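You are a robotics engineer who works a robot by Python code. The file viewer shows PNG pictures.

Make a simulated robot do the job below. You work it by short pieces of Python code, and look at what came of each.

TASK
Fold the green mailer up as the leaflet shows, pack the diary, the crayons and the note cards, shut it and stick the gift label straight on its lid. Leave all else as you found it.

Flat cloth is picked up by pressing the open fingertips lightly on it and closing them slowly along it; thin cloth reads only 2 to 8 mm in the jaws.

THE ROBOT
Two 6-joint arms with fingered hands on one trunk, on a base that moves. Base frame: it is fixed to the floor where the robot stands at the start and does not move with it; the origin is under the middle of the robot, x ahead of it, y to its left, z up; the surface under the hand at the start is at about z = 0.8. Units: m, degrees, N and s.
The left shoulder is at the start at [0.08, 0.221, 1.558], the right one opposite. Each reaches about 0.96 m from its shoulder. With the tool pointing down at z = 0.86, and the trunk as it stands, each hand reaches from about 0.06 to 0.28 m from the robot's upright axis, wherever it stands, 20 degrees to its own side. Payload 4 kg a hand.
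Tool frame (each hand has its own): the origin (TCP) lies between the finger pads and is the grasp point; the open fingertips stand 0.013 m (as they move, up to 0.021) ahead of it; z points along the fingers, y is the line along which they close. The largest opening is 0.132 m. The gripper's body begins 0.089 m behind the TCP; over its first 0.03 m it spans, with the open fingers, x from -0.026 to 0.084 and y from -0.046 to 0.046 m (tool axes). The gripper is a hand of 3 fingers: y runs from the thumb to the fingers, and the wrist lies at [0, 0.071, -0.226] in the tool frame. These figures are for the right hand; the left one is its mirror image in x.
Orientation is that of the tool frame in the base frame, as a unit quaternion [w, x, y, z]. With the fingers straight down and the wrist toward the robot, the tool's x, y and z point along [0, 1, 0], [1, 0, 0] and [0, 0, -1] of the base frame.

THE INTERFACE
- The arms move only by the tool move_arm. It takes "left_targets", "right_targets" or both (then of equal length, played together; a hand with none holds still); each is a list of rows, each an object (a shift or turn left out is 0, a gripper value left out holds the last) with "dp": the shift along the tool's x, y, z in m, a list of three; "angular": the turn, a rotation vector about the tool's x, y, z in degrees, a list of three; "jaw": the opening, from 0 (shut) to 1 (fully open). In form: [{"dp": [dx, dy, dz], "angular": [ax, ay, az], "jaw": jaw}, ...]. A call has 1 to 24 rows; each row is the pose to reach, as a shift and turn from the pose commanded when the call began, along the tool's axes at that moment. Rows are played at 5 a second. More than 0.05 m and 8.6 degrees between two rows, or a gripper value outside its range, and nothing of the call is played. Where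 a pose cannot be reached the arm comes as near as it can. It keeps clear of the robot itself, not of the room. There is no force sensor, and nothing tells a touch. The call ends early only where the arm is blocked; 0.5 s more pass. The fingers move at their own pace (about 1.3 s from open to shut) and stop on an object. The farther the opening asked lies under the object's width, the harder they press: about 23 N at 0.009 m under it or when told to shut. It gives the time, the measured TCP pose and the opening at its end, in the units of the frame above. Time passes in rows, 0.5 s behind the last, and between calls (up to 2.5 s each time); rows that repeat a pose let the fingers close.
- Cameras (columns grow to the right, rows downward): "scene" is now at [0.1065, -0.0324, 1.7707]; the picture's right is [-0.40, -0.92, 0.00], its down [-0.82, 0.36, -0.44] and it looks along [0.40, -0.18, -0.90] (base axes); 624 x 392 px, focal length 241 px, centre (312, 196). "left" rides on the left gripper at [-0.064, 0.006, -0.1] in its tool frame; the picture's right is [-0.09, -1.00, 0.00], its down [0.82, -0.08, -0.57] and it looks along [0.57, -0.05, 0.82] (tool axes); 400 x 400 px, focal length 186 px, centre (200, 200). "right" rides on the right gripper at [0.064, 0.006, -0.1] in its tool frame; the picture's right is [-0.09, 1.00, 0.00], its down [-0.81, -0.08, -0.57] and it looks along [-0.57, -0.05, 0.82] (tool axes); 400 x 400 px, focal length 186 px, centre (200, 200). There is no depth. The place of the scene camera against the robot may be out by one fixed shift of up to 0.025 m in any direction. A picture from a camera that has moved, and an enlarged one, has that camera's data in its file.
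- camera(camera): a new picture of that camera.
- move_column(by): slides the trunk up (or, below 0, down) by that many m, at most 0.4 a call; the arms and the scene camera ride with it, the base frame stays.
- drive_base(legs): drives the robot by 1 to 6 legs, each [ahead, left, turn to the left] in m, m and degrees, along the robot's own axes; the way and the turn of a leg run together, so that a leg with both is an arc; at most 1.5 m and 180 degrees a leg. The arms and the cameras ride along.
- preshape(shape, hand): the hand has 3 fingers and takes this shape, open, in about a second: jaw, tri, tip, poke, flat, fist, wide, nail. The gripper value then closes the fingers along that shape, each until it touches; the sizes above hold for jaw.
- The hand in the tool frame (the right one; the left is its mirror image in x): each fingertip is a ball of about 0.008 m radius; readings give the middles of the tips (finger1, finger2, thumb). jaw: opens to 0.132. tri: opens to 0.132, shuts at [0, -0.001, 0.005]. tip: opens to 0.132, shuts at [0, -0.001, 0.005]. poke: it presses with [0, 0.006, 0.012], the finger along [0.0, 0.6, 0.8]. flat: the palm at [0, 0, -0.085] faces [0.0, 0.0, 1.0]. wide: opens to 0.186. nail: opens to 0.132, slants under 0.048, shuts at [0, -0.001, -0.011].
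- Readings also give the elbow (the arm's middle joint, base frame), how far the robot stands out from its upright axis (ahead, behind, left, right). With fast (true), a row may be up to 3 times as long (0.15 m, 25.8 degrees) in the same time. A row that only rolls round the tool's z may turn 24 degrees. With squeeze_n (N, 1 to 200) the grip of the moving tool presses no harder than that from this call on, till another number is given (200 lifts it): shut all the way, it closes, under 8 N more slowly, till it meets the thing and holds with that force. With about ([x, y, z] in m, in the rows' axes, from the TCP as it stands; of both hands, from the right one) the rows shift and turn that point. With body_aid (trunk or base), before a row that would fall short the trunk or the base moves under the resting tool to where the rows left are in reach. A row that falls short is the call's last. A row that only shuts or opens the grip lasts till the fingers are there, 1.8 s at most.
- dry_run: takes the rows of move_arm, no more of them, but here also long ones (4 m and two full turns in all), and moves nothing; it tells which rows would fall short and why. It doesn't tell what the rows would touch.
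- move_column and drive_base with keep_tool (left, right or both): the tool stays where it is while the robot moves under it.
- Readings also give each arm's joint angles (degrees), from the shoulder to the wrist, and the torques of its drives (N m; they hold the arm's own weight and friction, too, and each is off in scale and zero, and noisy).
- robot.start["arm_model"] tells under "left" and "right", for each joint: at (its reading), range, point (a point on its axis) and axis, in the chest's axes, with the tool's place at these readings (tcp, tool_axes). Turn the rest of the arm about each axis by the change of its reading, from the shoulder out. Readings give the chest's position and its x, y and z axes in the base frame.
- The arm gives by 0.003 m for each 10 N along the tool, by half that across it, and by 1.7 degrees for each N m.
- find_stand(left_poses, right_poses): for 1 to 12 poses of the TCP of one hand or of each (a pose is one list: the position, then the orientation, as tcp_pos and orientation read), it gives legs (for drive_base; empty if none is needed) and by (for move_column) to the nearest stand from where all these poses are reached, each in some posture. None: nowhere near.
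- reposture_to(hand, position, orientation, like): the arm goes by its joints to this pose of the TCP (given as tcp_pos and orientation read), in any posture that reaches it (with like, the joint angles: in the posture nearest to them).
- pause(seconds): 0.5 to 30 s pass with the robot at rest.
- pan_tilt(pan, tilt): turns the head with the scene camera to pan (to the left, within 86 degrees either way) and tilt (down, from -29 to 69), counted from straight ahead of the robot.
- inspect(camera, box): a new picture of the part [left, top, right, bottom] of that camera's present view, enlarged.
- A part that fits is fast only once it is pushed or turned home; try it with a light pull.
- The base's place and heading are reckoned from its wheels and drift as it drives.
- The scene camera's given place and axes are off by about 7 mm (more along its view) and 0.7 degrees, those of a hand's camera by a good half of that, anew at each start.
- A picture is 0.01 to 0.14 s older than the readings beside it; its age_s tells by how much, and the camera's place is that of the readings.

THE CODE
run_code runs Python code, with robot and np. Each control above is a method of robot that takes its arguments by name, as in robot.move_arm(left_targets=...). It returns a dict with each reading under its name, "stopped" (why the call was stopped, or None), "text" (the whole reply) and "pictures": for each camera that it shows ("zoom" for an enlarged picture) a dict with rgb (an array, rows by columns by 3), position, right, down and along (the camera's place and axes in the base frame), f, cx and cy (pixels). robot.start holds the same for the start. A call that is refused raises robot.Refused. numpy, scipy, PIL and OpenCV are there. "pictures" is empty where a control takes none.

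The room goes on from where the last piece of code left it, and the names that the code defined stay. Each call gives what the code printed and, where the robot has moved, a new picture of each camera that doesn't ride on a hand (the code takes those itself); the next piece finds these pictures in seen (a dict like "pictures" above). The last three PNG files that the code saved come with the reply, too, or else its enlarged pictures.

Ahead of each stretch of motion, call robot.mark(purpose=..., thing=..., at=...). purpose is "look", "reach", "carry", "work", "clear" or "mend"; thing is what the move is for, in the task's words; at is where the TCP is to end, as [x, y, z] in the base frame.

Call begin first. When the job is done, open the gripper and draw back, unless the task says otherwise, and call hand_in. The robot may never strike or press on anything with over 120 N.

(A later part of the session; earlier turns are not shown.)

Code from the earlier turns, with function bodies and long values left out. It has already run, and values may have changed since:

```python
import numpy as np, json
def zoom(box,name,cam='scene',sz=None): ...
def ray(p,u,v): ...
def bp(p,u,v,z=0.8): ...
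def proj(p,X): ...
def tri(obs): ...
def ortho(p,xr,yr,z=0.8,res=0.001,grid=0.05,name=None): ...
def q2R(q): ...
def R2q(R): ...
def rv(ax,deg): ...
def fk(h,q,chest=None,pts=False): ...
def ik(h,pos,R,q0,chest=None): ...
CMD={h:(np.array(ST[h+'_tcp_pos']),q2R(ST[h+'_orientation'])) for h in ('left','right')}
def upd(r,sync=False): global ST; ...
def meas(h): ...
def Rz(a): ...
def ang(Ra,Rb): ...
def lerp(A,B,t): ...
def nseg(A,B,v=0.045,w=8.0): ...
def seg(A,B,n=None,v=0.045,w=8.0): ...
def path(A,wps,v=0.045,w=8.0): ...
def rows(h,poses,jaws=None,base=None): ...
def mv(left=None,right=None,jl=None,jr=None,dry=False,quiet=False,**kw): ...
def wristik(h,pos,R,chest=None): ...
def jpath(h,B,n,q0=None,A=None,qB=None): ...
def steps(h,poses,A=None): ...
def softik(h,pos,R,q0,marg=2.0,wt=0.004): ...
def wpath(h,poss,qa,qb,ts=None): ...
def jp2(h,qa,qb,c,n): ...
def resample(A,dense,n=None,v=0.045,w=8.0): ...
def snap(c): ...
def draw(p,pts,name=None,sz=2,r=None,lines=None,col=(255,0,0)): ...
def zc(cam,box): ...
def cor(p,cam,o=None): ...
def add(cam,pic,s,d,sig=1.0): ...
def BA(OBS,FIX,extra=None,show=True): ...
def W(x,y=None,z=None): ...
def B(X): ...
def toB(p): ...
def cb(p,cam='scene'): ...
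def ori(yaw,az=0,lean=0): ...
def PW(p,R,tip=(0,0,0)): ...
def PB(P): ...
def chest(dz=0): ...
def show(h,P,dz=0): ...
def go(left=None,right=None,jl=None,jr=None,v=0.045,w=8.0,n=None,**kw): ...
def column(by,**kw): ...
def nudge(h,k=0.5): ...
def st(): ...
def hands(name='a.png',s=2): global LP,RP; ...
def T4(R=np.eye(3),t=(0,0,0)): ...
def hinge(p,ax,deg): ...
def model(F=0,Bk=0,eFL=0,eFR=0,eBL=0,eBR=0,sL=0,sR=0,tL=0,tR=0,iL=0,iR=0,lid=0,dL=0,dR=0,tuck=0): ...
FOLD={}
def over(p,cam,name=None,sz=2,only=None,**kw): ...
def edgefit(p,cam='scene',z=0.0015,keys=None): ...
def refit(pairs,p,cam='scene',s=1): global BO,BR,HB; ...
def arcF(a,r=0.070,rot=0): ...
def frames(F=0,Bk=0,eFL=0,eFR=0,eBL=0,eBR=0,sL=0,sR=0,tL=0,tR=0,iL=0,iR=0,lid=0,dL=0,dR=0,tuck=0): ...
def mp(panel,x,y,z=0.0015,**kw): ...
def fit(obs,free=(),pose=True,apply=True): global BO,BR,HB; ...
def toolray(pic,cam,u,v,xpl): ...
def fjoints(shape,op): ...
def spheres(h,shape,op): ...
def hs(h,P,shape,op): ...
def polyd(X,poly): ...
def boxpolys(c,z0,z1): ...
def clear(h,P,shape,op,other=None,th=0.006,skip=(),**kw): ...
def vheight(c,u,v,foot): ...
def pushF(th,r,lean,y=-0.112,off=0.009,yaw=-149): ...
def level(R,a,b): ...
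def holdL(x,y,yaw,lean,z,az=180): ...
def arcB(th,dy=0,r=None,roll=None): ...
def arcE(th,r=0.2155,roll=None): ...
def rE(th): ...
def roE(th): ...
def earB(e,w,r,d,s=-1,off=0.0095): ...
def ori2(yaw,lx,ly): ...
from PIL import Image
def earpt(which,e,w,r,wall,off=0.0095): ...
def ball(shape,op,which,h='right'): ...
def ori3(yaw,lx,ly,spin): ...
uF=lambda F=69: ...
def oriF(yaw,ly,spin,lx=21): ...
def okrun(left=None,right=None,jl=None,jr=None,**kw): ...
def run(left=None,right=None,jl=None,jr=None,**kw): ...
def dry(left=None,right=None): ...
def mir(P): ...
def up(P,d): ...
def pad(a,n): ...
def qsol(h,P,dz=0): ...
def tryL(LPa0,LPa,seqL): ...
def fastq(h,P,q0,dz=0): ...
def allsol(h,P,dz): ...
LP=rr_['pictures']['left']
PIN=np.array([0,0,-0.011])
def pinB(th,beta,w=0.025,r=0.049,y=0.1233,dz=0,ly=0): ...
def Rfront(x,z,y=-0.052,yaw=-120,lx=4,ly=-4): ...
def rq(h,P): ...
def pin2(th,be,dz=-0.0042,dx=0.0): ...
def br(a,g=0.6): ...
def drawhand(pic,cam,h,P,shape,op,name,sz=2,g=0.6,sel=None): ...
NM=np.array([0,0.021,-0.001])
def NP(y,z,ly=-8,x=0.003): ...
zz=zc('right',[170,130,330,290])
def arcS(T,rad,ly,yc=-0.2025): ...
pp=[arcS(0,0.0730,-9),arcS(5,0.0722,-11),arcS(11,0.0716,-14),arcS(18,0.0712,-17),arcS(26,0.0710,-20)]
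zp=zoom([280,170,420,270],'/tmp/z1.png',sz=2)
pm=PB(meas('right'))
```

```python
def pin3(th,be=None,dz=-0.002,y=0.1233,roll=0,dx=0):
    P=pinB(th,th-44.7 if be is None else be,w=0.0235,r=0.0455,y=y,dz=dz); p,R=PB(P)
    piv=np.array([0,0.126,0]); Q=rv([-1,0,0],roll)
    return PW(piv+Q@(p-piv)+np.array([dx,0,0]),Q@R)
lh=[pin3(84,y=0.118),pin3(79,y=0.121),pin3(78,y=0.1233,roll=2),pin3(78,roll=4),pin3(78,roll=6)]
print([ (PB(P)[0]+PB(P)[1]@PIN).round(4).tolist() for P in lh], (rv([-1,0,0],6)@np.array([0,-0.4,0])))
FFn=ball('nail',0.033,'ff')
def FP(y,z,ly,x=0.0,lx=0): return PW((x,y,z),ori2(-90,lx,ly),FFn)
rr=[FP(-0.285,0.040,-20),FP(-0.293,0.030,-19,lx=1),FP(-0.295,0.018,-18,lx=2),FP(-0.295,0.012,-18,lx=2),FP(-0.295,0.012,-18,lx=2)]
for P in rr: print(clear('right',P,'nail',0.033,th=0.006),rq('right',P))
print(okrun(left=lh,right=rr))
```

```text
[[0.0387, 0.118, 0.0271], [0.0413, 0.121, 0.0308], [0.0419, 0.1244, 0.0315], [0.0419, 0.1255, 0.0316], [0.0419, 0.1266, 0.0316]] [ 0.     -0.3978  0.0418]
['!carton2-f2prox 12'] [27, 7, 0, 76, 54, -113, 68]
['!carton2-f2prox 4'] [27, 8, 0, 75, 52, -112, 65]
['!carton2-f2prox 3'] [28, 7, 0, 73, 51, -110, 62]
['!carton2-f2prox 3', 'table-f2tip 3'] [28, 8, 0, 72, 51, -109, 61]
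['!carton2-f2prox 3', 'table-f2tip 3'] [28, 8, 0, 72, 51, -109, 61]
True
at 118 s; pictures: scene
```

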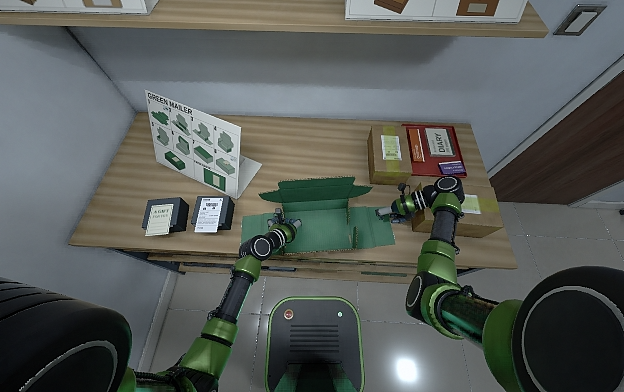

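```python
lh=[pin3(84,y=0.118),pin3(79,y=0.121),pin3(78,y=0.1233,roll=1),pin3(78,roll=3),pin3(78,roll=5)]
FFn=ball('nail',0.044,'ff')
rr=[FP(-0.283,0.040,-20,x=0.008),FP(-0.291,0.028,-21,x=0.008),FP(-0.292,0.016,-21,x=0.008),FP(-0.292,0.0105,-21,x=0.008),FP(-0.292,0.0105,-21,x=0.008)]
for P in rr: print(clear('right',P,'nail',0.044,th=0.006),rq('right',P))
robot.mark(purpose='mend',thing='tip the mailer so the fingers get under its right side panel',at=[float(v) for v in rr[-1][0]])
r=run(left=lh,right=rr,jr=0.044/0.132,squeeze_n=24)
st()
hands('/tmp/h.png')
zp=zoom([280,170,420,270],'/tmp/z1.png',sz=2)
zz=zc('right',[170,130,330,290]); Image.fromarray(br(zz['rgb'])).resize((900,900),Image.LANCZOS).save('/tmp/zz.png')
```

```text
['!carton2-f2prox 17'] [25, 8, 0, 76, 54, -112, 69]
['!carton2-f2prox 9'] [27, 9, 0, 72, 54, -112, 66]
['!carton2-f2prox 8'] [27, 10, 0, 69, 53, -110, 64]
['iR-f1tip 6', 'iR-f2tip 6', '!carton2-f2prox 8', 'table-f1tip 2'] [27, 10, 0, 67, 53, -110, 63]
['iR-f1tip 6', 'iR-f2tip 6', '!carton2-f2prox 8', 'table-f1tip 2'] [27, 10, 0, 67, 53, -110, 63]
left pos [ 0.4927 -0.4164  0.8241] err [ 0.0019 -0.0012  0.0007] angerr 0.4 open 0.0 q [-5.2, -17.9, 0.0, 98.7, 51.7, -52.2, 65.5]
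right pos [ 0.4378 -0.7995  0.8133] err [-0.0008 -0.0003  0.0007] angerr 0.2 open 0.044 q [26.8, 8.9, 0.0, 69.9, 52.9, -110.3, 63.6]
left B [0.0498 0.1241 0.0231] tips [[-0.0117, 0.0067, -0.0105], [0.0112, 0.0091, -0.0113], [0.0002, -0.0065, -0.0122]] tq [0.1, 0.93, -2.22, 7.3, 0.42, 0.04, 0.25]
right B [ 0.0072 -0.2606  0.0123] tips [[0.012, 0.0304, -0.0103], [-0.0122, 0.0295, -0.0108], [-0.0002, -0.0308, -0.0116]] tq [1.74, 12.94, -3.03, 7.57, 0.3, -0.32, -0.1]
at 119 s; pictures: scene, h.png, z1.png, zz.png
```

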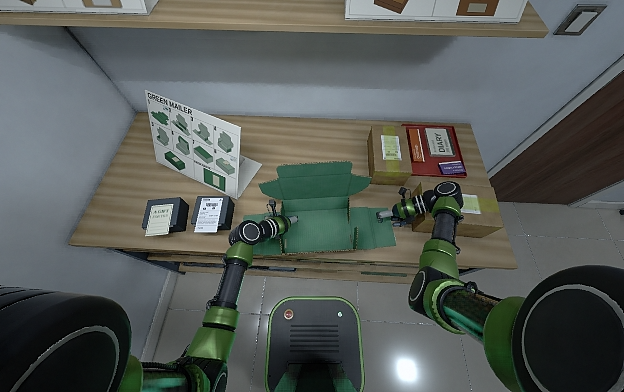

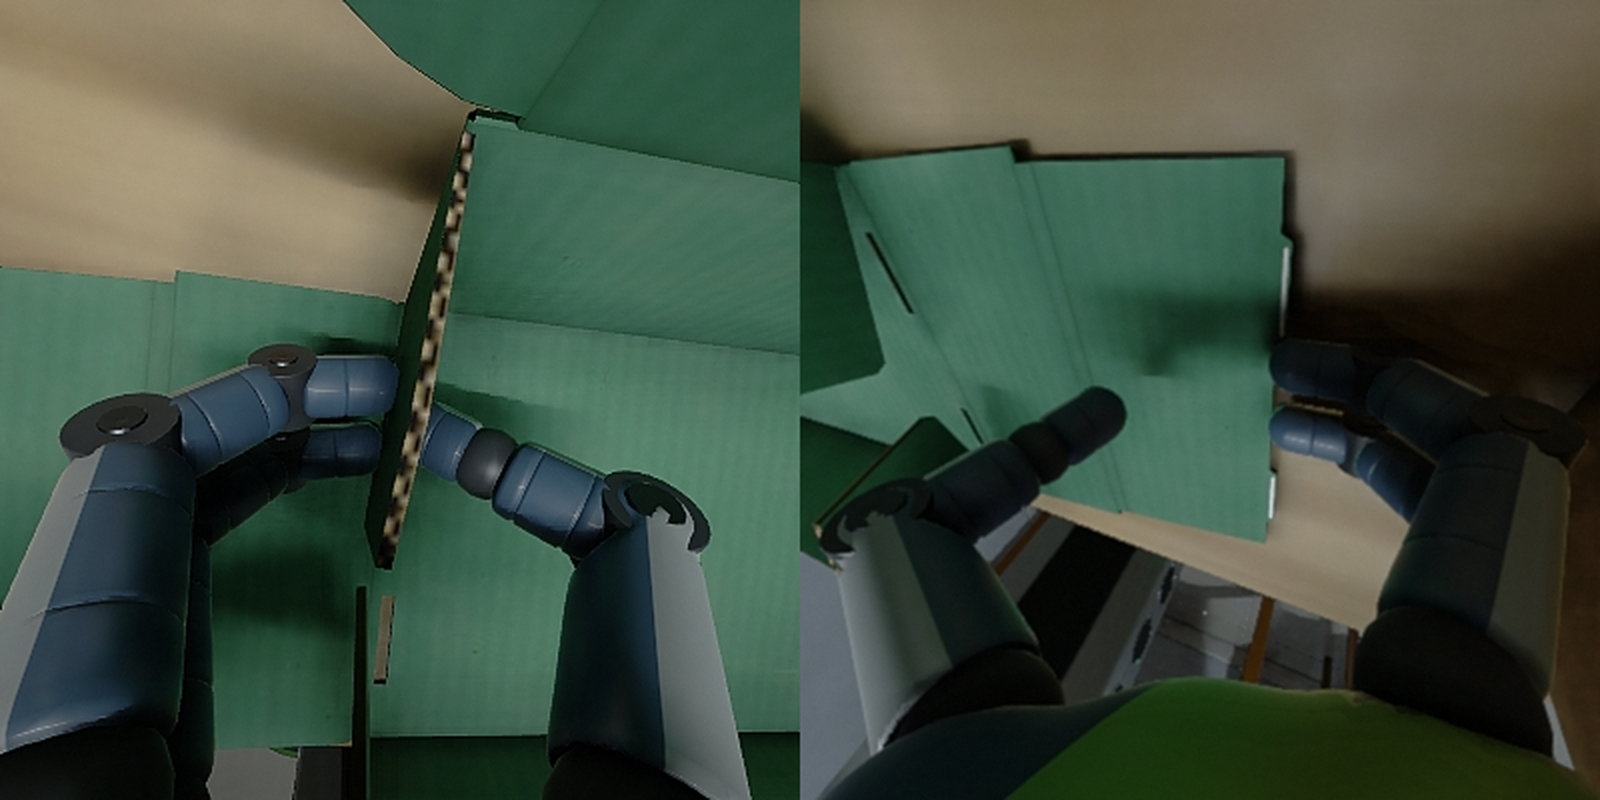

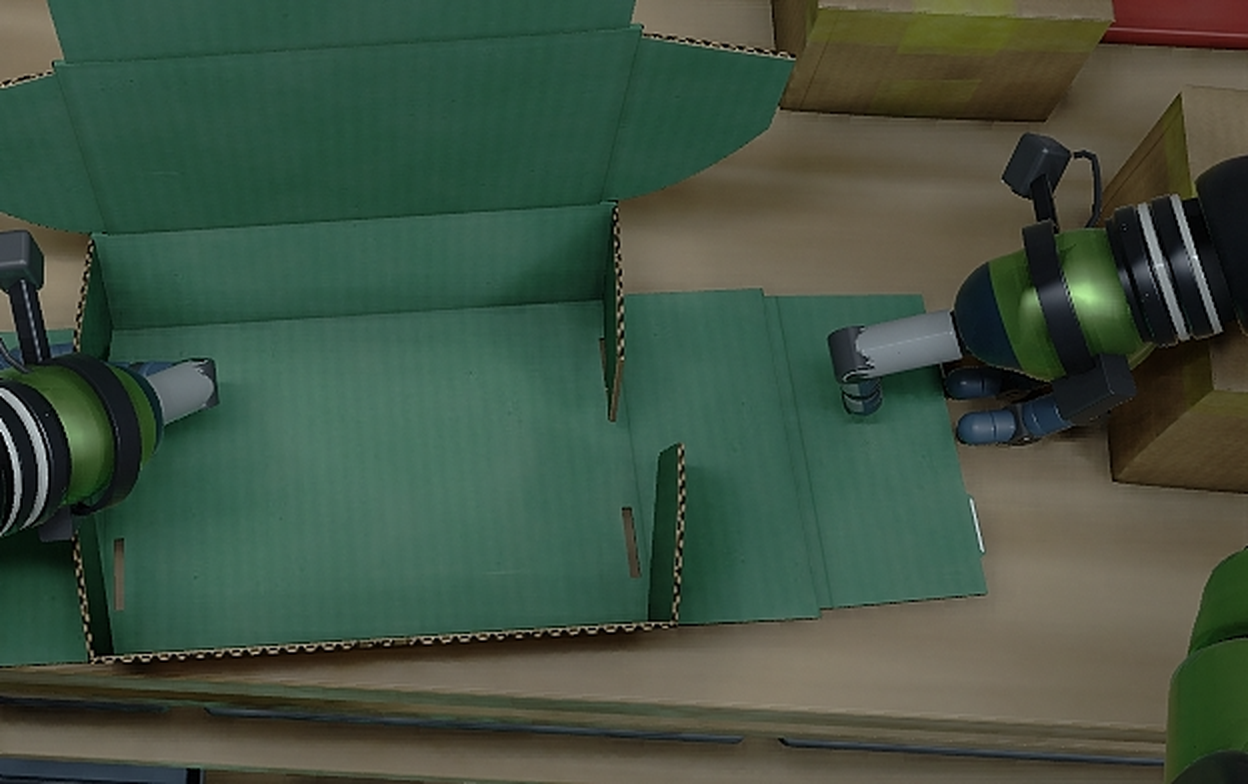

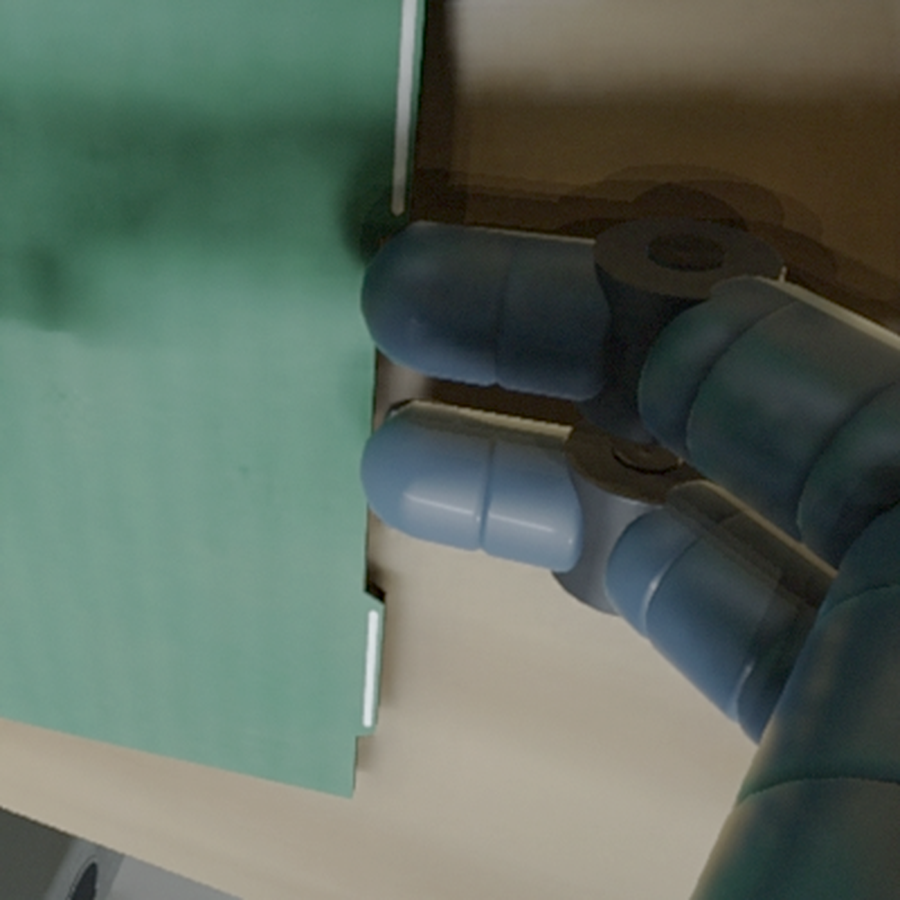

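```python
FOLD.update(Bk=78,F=75,eBL=85,eFL=87)
fit([(zp,'scene',2,[('back',0.1567,0.1233,93,235),('back',0.1567,-0.1233,616,203),('base',0.0815,0.1225,112,328),('base',0.0815,-0.1225,602,300),('eBR',0.139,-0.2,621,366),('eFR',-0.139,-0.2,682,446),('sR',0.0825,-0.202,762,289),('sR',-0.0825,-0.202,820,617),('iR',-0.0765,-0.281,986,594),('iR',0.0765,-0.281,922,295),('front',-0.1567,0.1233,92,660),('front',-0.1567,-0.1233,678,624),('dR',0.288,-0.181,795,60)]),
     (LP,'left',2,[('sL',0.0825,0.202,177,271),('base',-0.06,0.1195,380,683),('eBL',0.139,0.2,384,567),('eFL',-0.088,0.2,361,588),('back',0.1567,0.1233,471,118)])],free=('Bk','lid','F','eFR','eBR','eBL','eFL'))
over(zp,'scene','/tmp/zo.png',sz=2)
for nm,P in (('meas',meas('left')),('cmd',CMD['left'])):
    pm=PB(P); print(nm,pm[0]+pm[1]@PIN); print(pm[1].round(3))
pm=PB(meas('right')); print(pm[0]+pm[1]@FFn)
```

```text
shift [-0.0003 -0.0027 -0.7592] {'Bk': np.float64(77.7), 'lid': np.float64(14.0), 'F': np.float64(74.6), 'eFR': np.float64(80.7), 'eBR': np.float64(96.3), 'eBL': np.float64(82.2), 'eFL': np.float64(82.1)} res mm [-0.   0.7  0.5  2.  -0.3  1.7 -0.9  1.7  0.1 -1.7 -0.   0.5 -2.4  1.8 -1.5 -0.6 -1.4 -0.6 -3.4 -0.2  1.2  0.2  0.4  0.3  2.4 -0.5  1.4  1.   1.7
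 -2.3  0.3 -1.5 -0.1 -1.   2.4  0.8]
BO [ 0.4385 -0.5415  0.801 ] -2.5930588806649357
meas [0.0424 0.1281 0.0323]
[[-0.836 -0.007  0.549]
 [-0.053  0.996 -0.069]
 [-0.546 -0.087 -0.833]]
cmd [0.0405 0.1293 0.0316]
[[-0.835 -0.013  0.55 ]
 [-0.059  0.996 -0.066]
 [-0.547 -0.087 -0.833]]
[ 0.0114 -0.2895  0.0113]
at 119 s; pictures: zo.png
```

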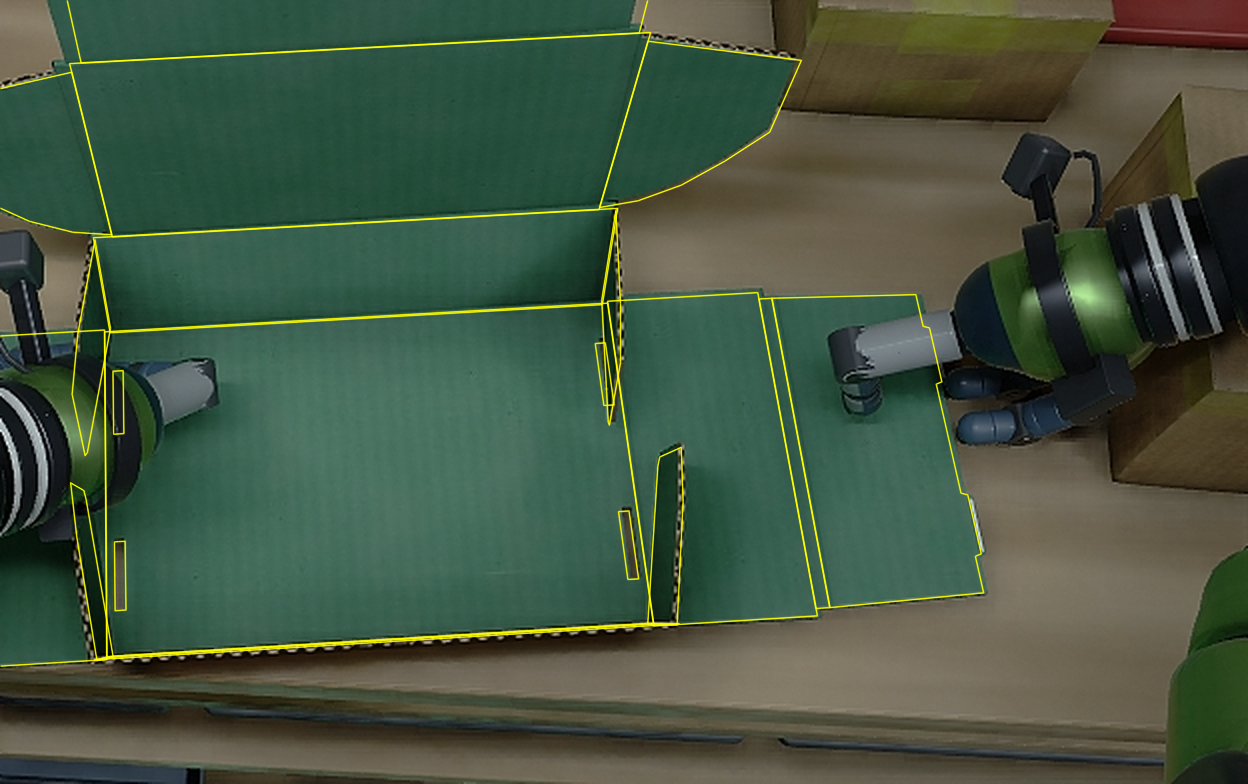

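```python
cR=cb(RP,'right'); cS=cb(zp,'scene')
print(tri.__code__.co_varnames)
def tri2(lst):
    A=np.zeros((3,3)); b=np.zeros(3)
    for c,u,v in lst:
        d=np.array(c['along'])+np.array(c['right'])*(u-c['cx'])/c['f']+np.array(c['down'])*(v-c['cy'])/c['f']; d/=np.linalg.norm(d)
        M=np.eye(3)-np.outer(d,d); A+=M; b+=M@np.array(c['position'])
    X=np.linalg.solve(A,b); return X
for nm,a,b in [('i back',(484,157),(922,295)),('i front',(467,541),(986,594)),('s back',(211,147),(762,289)),('s front',(320,513),(820,617)),('slot back end',(68,233),(603,339))]:
    print(nm,tri2([(cR,a[0]/2,a[1]/2),(cS,b[0]/2,b[1]/2)]))
over(RP,'right','/tmp/ro.png',sz=2)
zz=zc('right',[190,50,290,150]); Image.fromarray(br(zz['rgb'])).resize((800,800),Image.LANCZOS).save('/tmp/zz.png')
```

```text
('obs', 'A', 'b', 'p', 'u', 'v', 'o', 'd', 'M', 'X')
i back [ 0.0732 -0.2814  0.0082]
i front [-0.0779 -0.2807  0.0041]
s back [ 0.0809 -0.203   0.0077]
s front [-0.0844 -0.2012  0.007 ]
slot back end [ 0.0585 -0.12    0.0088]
at 119 s; pictures: ro.png, zz.png
```

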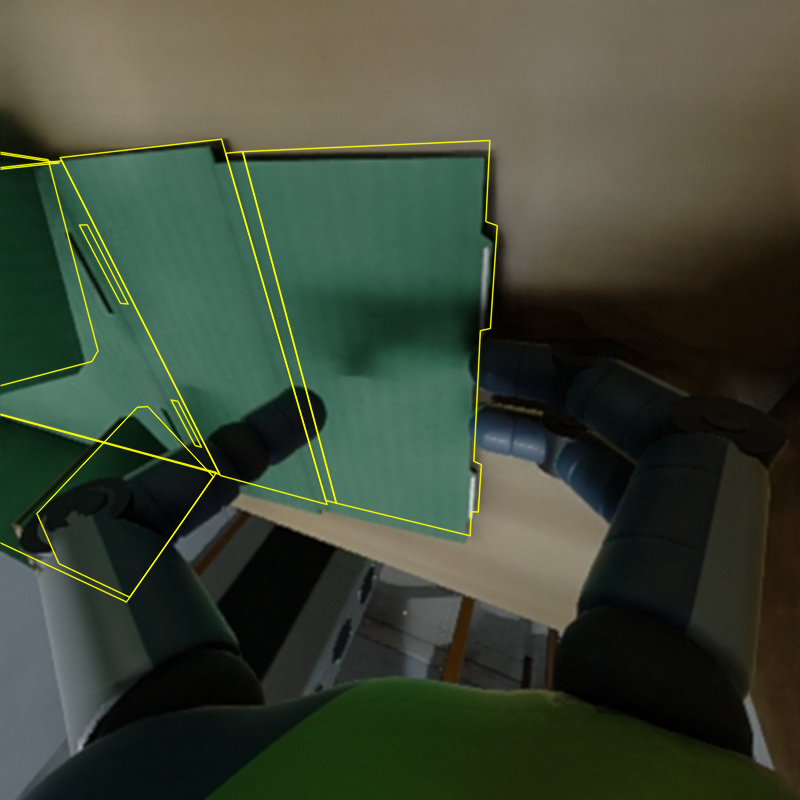

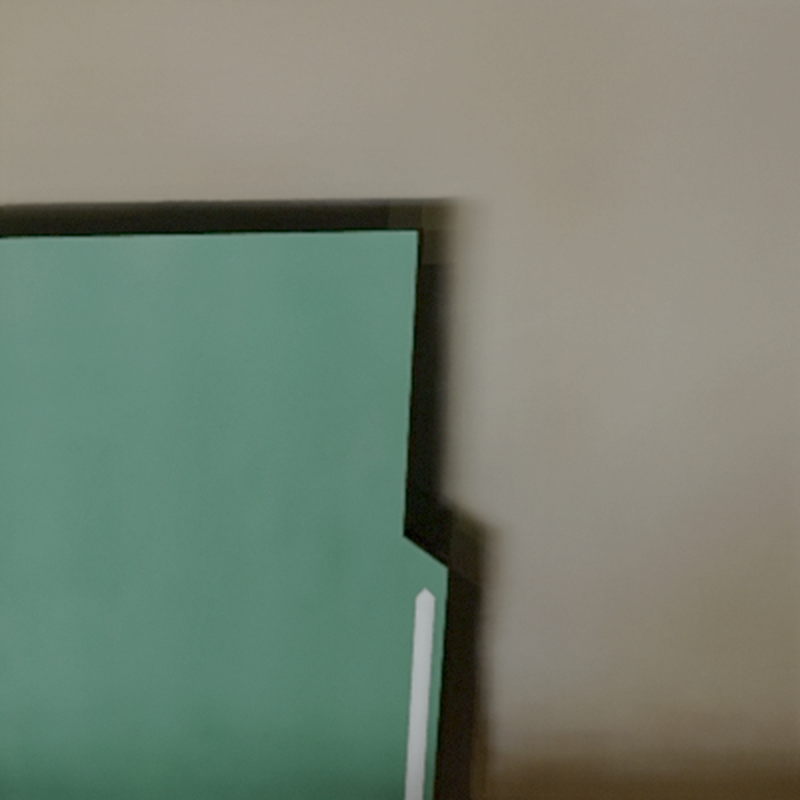

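```python
L0=CMD['left']; p,R=PB(L0)
def rollP(P,deg,d=(0,0,0)):
    p,R=PB(P); piv=np.array([0,0.126,0]); Q=rv([-1,0,0],deg)
    return PW(piv+Q@(p-piv)+np.array(d),Q@R)
lh=[rollP(L0,0.5,(0,0,-0.0025)),rollP(L0,1.5,(0,-0.001,-0.0028)),rollP(L0,2.5,(0,-0.002,-0.003))]
R1=up(CMD['right'],(0,-0.003,-0.0012))
print(clear('right',R1,'nail',0.044,th=0.002))
r=run(left=lh,right=[R1]*3)
st()
hands('/tmp/h.png')
zp=zoom([280,170,420,270],'/tmp/z1.png',sz=2)
zz=zc('right',[170,130,330,290]); Image.fromarray(br(zz['rgb'])).resize((900,900),Image.LANCZOS).save('/tmp/zz.png')
```

```text
['!carton2-f2prox 5', 'table-f1tip 1']
left pos [ 0.4928 -0.4164  0.8228] err [ 0.002  -0.0002  0.0025] angerr 0.3 open 0.0 q [-3.8, -18.0, 0.0, 97.8, 55.3, -52.6, 62.9]
right pos [ 0.4377 -0.8013  0.8132] err [-0.0008  0.0009  0.0018] angerr 0.2 open 0.044 q [27.1, 9.4, 0.0, 69.1, 52.7, -110.3, 63.2]
left B [0.0486 0.1274 0.0218] tips [[-0.0117, 0.0059, -0.0125], [0.0112, 0.0091, -0.0113], [0.0002, -0.0065, -0.0122]] tq [-0.75, -0.91, -2.19, 5.6, 0.52, -0.38, 0.29]
right B [ 0.0109 -0.2596  0.0122] tips [[0.012, 0.0304, -0.0103], [-0.0122, 0.0295, -0.0108], [-0.0002, -0.0308, -0.0116]] tq [0.81, 12.32, -2.72, 8.23, 0.49, -0.39, 0.01]
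at 121 s; pictures: scene, h.png, z1.png, zz.png
```

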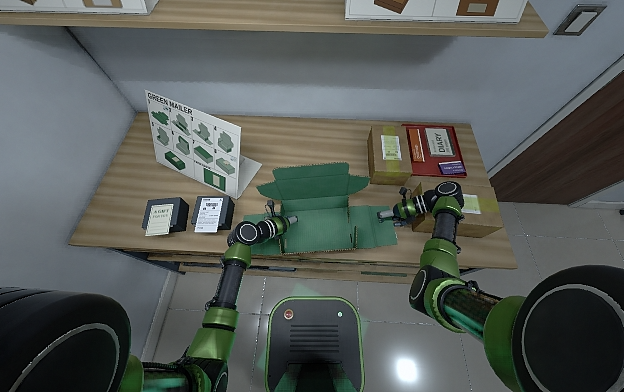

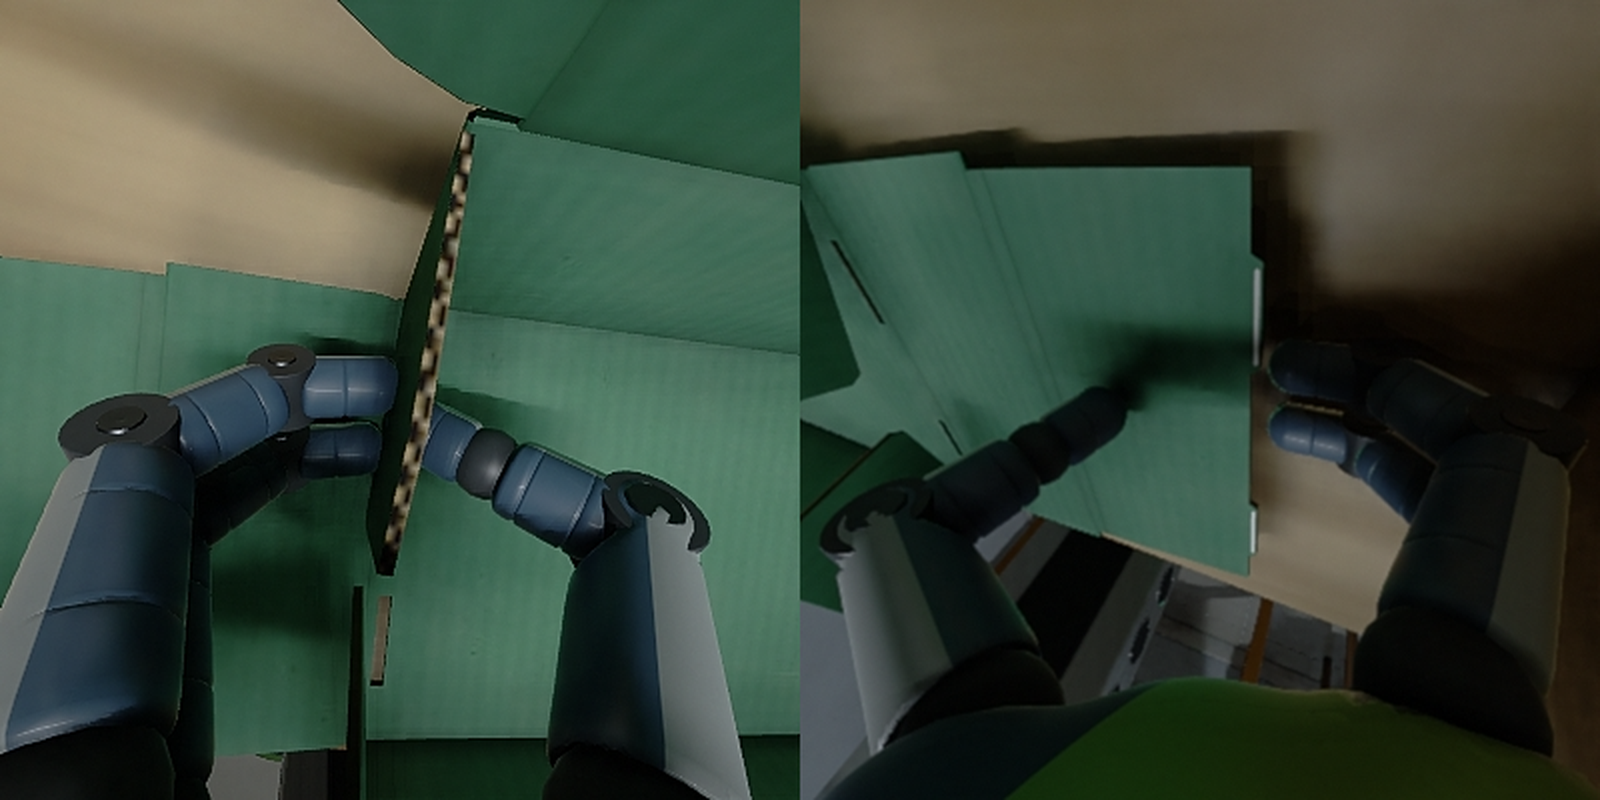

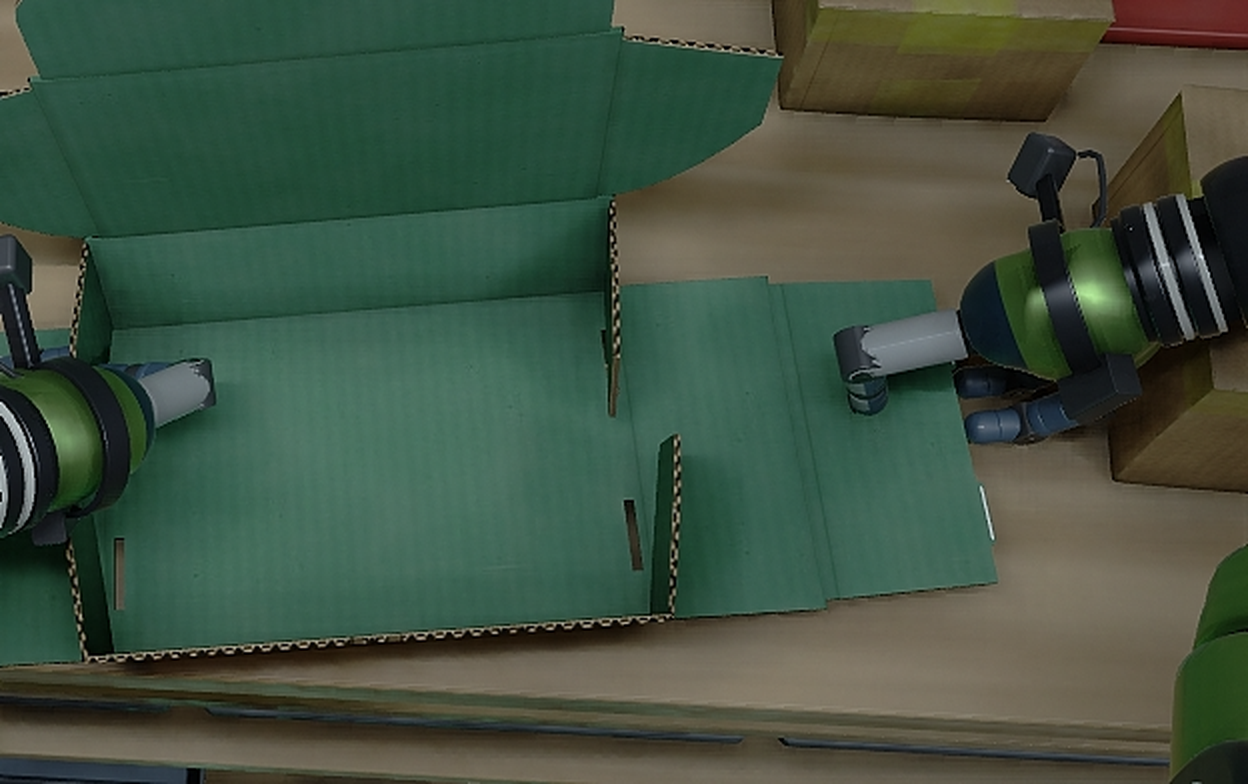

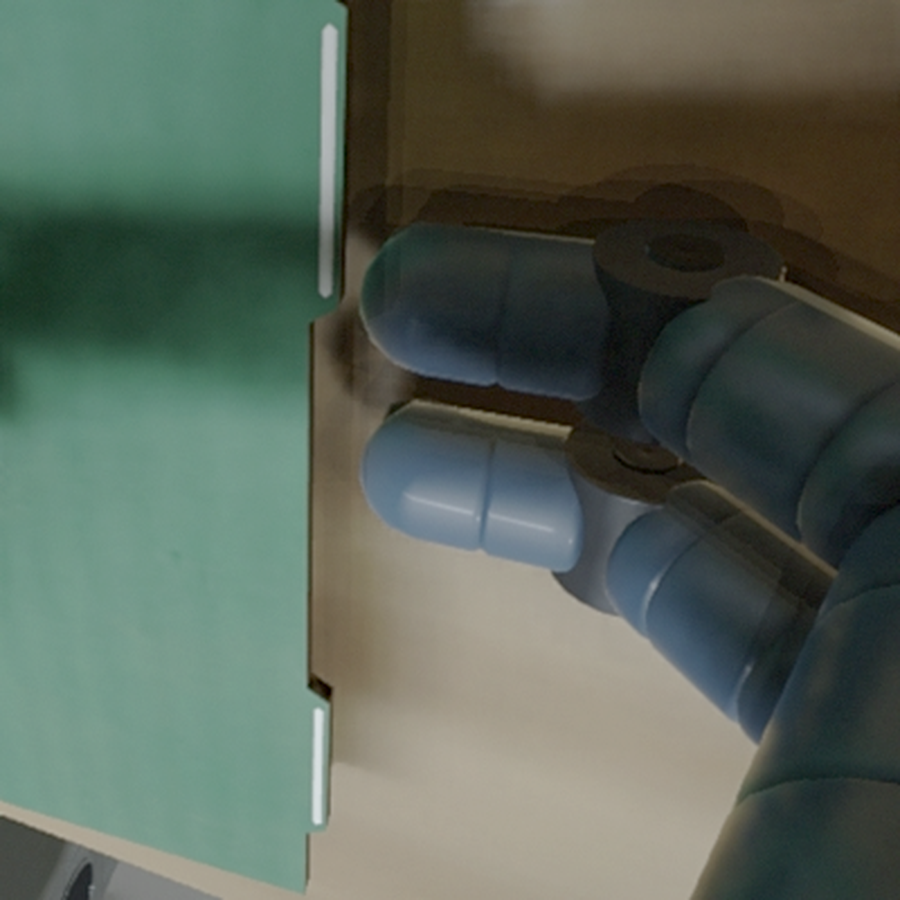

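```python
def sidept(S,T,d,off=0.0105,sy=-1,x=0.0,T1=None):
    T1=T/2 if T1 is None else T1
    dr=lambda a: np.array([np.cos(np.radians(a)),np.sin(np.radians(a))])
    q=0.076*dr(S)+0.0065*dr(S+T1)+d*dr(S+T)+off*dr(S+T-90)
    return np.array([x,sy*(0.126+q[0]),0.0015+q[1]])
def sf(S,T,sd='R'): return {'s'+sd:S,'t'+sd:T/2,'i'+sd:T/2}
seqS=[(10,8,0.058,-21,0,0.008),(20,16,0.053,-21,2,0.006),(33,25,0.046,-22,5,0.003),(48,34,0.038,-24,8,0),(64,41,0.033,-27,11,-0.004),(80,45,0.031,-31,13,-0.008),(96,48,0.031,-35,15,-0.010)]
ppS=[FP(-0.281,0.0105,-21,x=0.009),FP(-0.269,0.0115,-21,x=0.009)]
for S,T,d,ly,lx,x in seqS:
    P=PW(sidept(S,T,d,x=x),ori2(-90,lx,ly),FFn); ppS.append(P)
    print(S,T,sidept(S,T,d).round(3),clear('right',P,'nail',0.044,th=0.008,**sf(S,T),eFR=max(80,S)),rq('right',P))
L1=CMD['left']; Lflat=pin3(78,dz=-0.0035,y=0.1233)
print(PB(Lflat)[0],PB(L1)[0])
lh=[L1,L1,lerp(L1,Lflat,0.33),lerp(L1,Lflat,0.66)]+[Lflat]*(len(ppS)-4)
print(okrun(left=lh,right=ppS))
```

```text
10 8 [ 0.    -0.266  0.024] ['iR-f1tip 2', 'iR-f2tip 2', 'iR-f2dist 3'] [24, 7, 0, 74, 55, -109, 68]
20 16 [ 0.    -0.252  0.053] ['iR-f1tip 2', 'iR-f2tip 2', 'iR-f1dist 5'] [23, 3, 0, 83, 57, -111, 72]
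33 25 [ 0.    -0.228  0.081] ['iR-f1tip 2', 'iR-f2tip 3', 'iR-f1dist 7'] [21, 0, 0, 92, 61, -110, 75]
48 34 [ 0.    -0.195  0.1  ] ['iR-f1tip 2', 'iR-f2tip 3'] [18, -4, 0, 98, 64, -108, 77]
64 41 [ 0.    -0.162  0.111] ['iR-f2tip 2', 'iR-f1tip 3'] [15, -7, 0, 101, 68, -105, 77]
80 45 [ 0.    -0.129  0.114] ['iR-f2tip 1', 'iR-f1tip 4', 'iR-f2dist 8'] [12, -9, 0, 102, 72, -102, 76]
96 48 [ 0.    -0.096  0.109] ['iR-f2tip 0', 'iR-f2dist 5', 'iR-f1tip 5'] [8, -10, 0, 100, 75, -98, 73]
[0.0479 0.1233 0.0208] [0.0465 0.1275 0.0193]
True
at 121 s; pictures: scene
```

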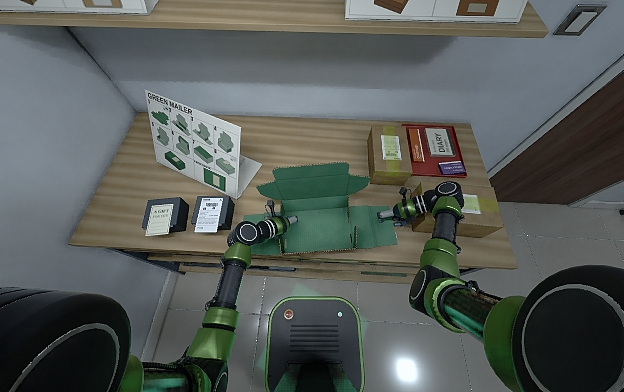

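```python
robot.mark(purpose='work',thing='fold up the right side wall',at=[float(v) for v in ppS[-1][0]])
r=run(left=lh[:6],right=ppS[:6])
st()
hands('/tmp/h.png')
zp=zoom([280,170,420,270],'/tmp/z1.png',sz=2)
over(RP,'right','/tmp/ro.png',sz=2,**sf(48,34))
```

```text
left pos [ 0.4928 -0.4188  0.8229] err [0.0008 0.0016 0.0011] angerr 0.3 open 0.0 q [-9.4, -17.4, 0.0, 99.0, 44.0, -49.9, 71.0]
right pos [ 0.4272 -0.7032  0.9075] err [-0.0035  0.0017  0.0037] angerr 0.2 open 0.0451 q [18.2, -4.9, 0.0, 99.9, 64.3, -108.2, 77.8]
left B [0.0487 0.125  0.0219] tips [[-0.0118, 0.0082, -0.011], [0.0122, 0.0071, -0.0121], [0.0, -0.0065, -0.0136]] tq [-1.61, 1.18, -1.14, 6.92, 0.56, -0.36, 0.17]
right B [-0.004  -0.1621  0.1065] tips [[0.0121, 0.0304, -0.0113], [-0.0122, 0.0304, -0.0112], [-0.0002, -0.0308, -0.0116]] tq [0.46, 8.65, -2.82, 8.36, 0.96, 0.05, -0.13]
at 122 s; pictures: scene, h.png, z1.png, ro.png
```

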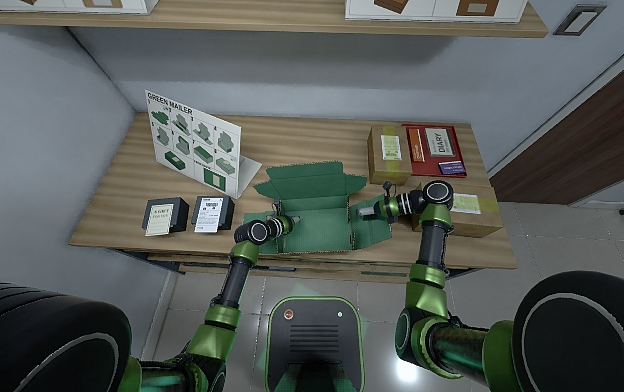

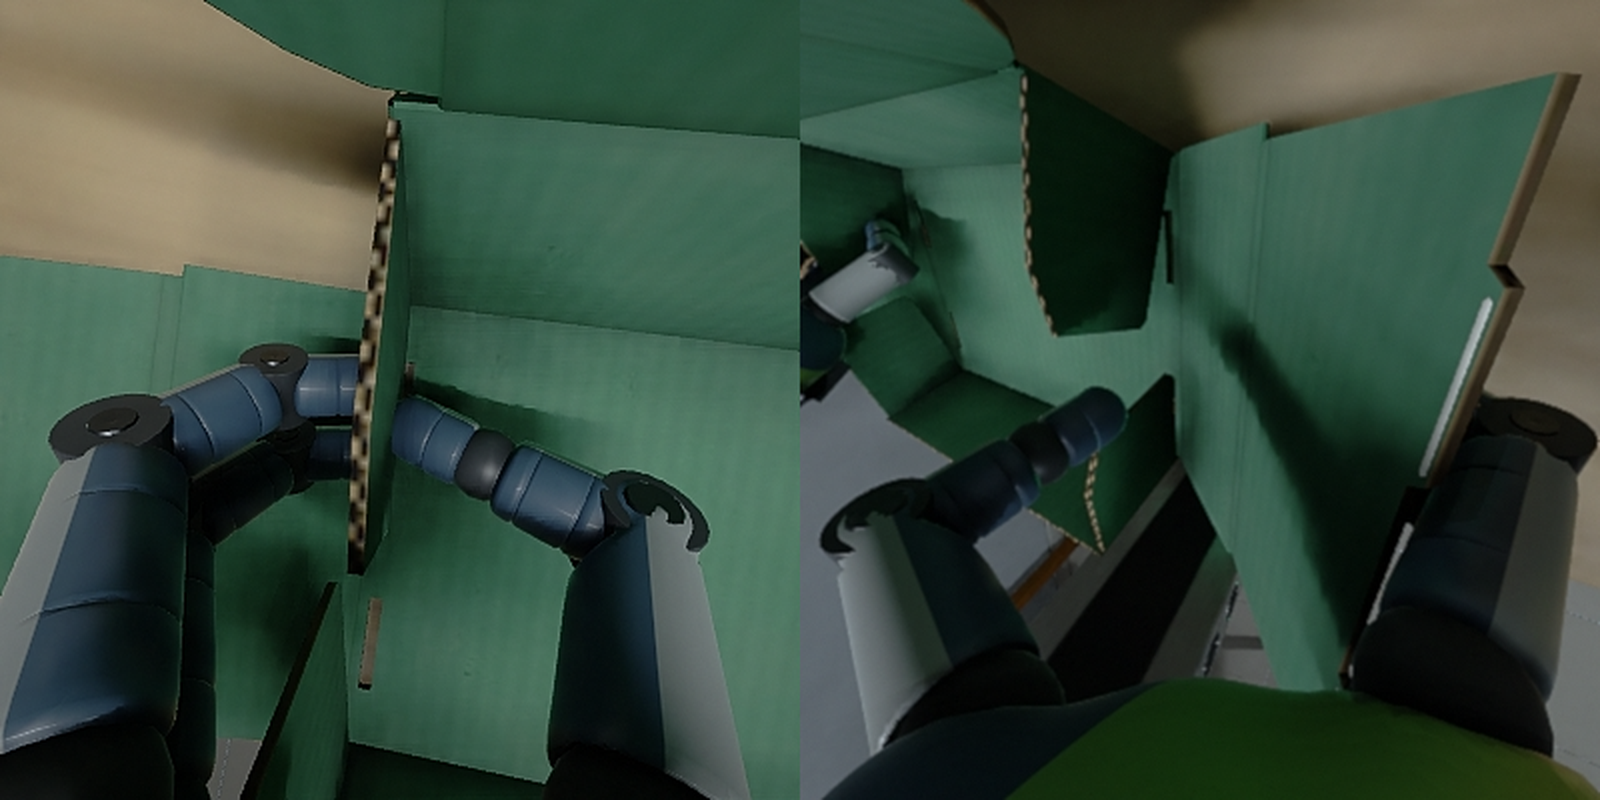

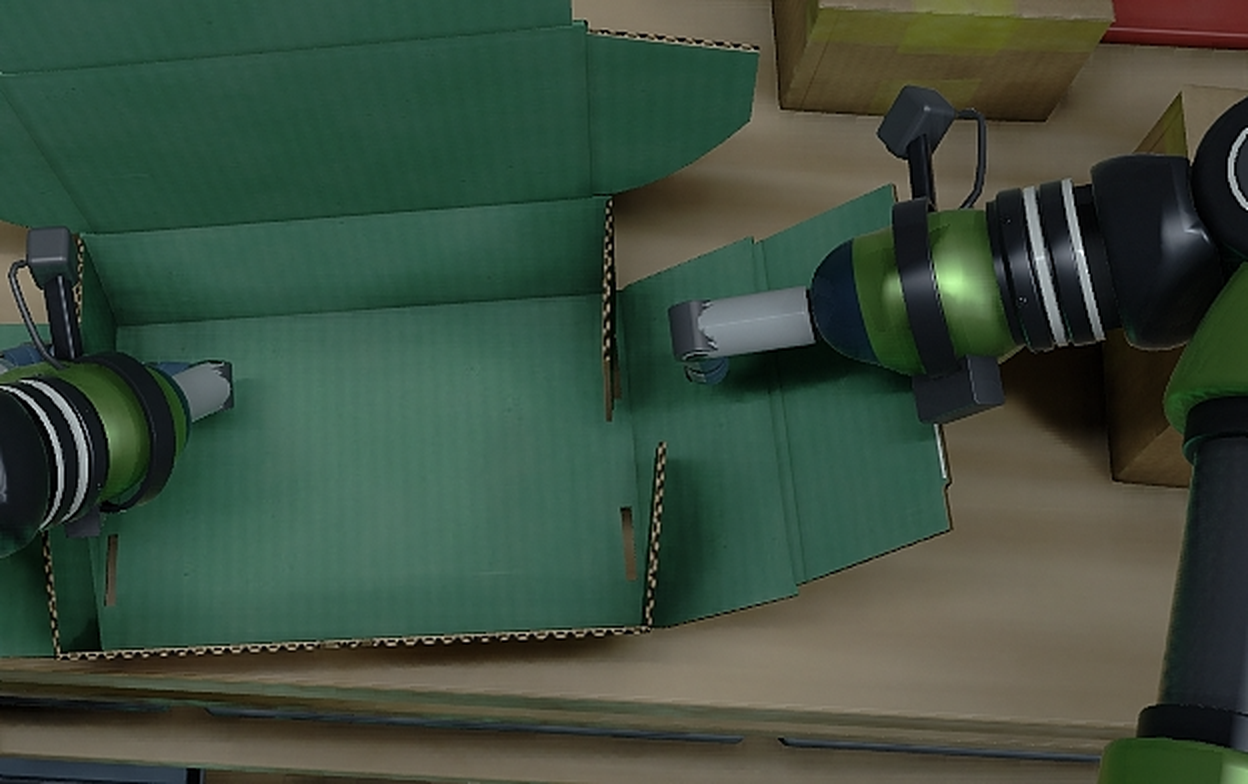

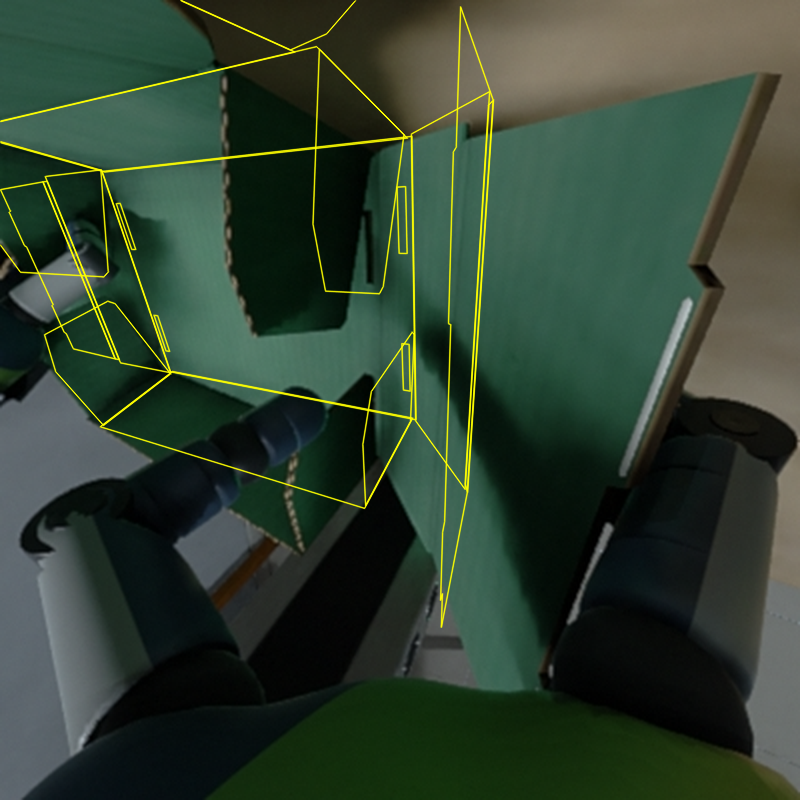

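```python
from scipy.optimize import least_squares
def fit6(obs,free,pose=('x','y','yaw','roll'),init={},show_=True):
    cams=[(cb(p,c),s,pts) for p,c,s,pts in obs]
    def unpack(v):
        d=dict(zip(pose,v[:len(pose)])); f=dict(FOLD); f.update(init); f.update(dict(zip(free,v[len(pose):]))); return d,f
    def X(d,f,panel,x,y):
        q=mp(panel,x,y,**f)
        piv=np.array([0,0.126*np.sign(d.get('roll',0)+1e-9),0])
        q=piv+rv([-1,0,0],d.get('roll',0))@(q-piv)
        q=rv([0,1,0],d.get('pitch',0))@q
        return Rz(d.get('yaw',0))@q+np.array([d.get('x',0),d.get('y',0),d.get('z',0)])/1000
    def res(v):
        d,f=unpack(v); out=[]
        for c,s,pts in cams:
            for panel,x,y,u,w in pts:
                q=X(d,f,panel,x,y)-np.array(c['position']); z=q@np.array(c['along'])
                out+=[(q@np.array(c['right'])-(u/s-c['cx'])*z/c['f'])*1000,(q@np.array(c['down'])-(w/s-c['cy'])*z/c['f'])*1000]
        return np.array(out)
    v0=[init.get(k,0.0) for k in pose]+[init.get(k,FOLD.get(k,0.0)) for k in free]
    s=least_squares(res,v0,loss='soft_l1',f_scale=2.0)
    d,f=unpack(s.x)
    print({k:round(float(v),1) for k,v in d.items()},{k:round(float(f[k]),1) for k in free}); print(np.round(s.fun,1))
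    return d,f
d,f=fit6([(zp,'scene',2,[('back',0.1567,0.1233,81,235),('back',0.1567,-0.1233,608,198),('base',0.0815,0.1225,118,325),('base',0.0815,-0.1225,603,294),('eFR',-0.139,-0.2,662,443),('sR',0.0825,-0.202,753,237),('sR',-0.0825,-0.202,797,596),('iR',-0.0765,-0.281,950,530),('iR',0.0765,-0.281,893,184),('front',-0.1567,0.1233,58,657),('front',-0.1567,-0.1233,649,631),('dR',0.288,-0.181,758,49)]),
     (RP,'right',2,[('iR',0.0765,-0.281,758,73),('sR',0.0825,-0.202,466,123),('back',0.1567,-0.1233,222,68),('base',0.0815,0.1225,103,170),('base',-0.0815,0.1225,162,370),('front',-0.1567,-0.1233,302,552),('base',0.06,-0.1195,368,211),('base',0.027,-0.1195,369,283),('tR',0.079,-0.202,466,138)])],
     free=('Bk','F','sR','tR','iR','lid'),init=dict(roll=8,sR=30,tR=5,iR=5))
```

```text
Traceback (most recent call last):
  File "code139", line 20, in fit6
    s=least_squares(res,v0,loss='soft_l1',f_scale=2.0)
  File "code139", line 16, in res
    q=X(d,f,panel,x,y)-np.array(c['position']); z=q@np.array(c['along'])
      ~^^^^^^^^^^^^^^^
  File "code139", line 7, in X
    q=mp(panel,x,y,**f)
  File "code39", line 9, in mp
    def mp(panel,x,y,z=0.0015,**kw): return (frames(**{**FOLD,**kw})[panel]@np.array([x,y,z,1]))[:3]
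                                             ~~~~~~^^^^^^^^^^^^^^^^^
TypeError: frames() got an unexpected keyword argument 'roll'
at 122 s; pictures: none, as the robot has not moved
```

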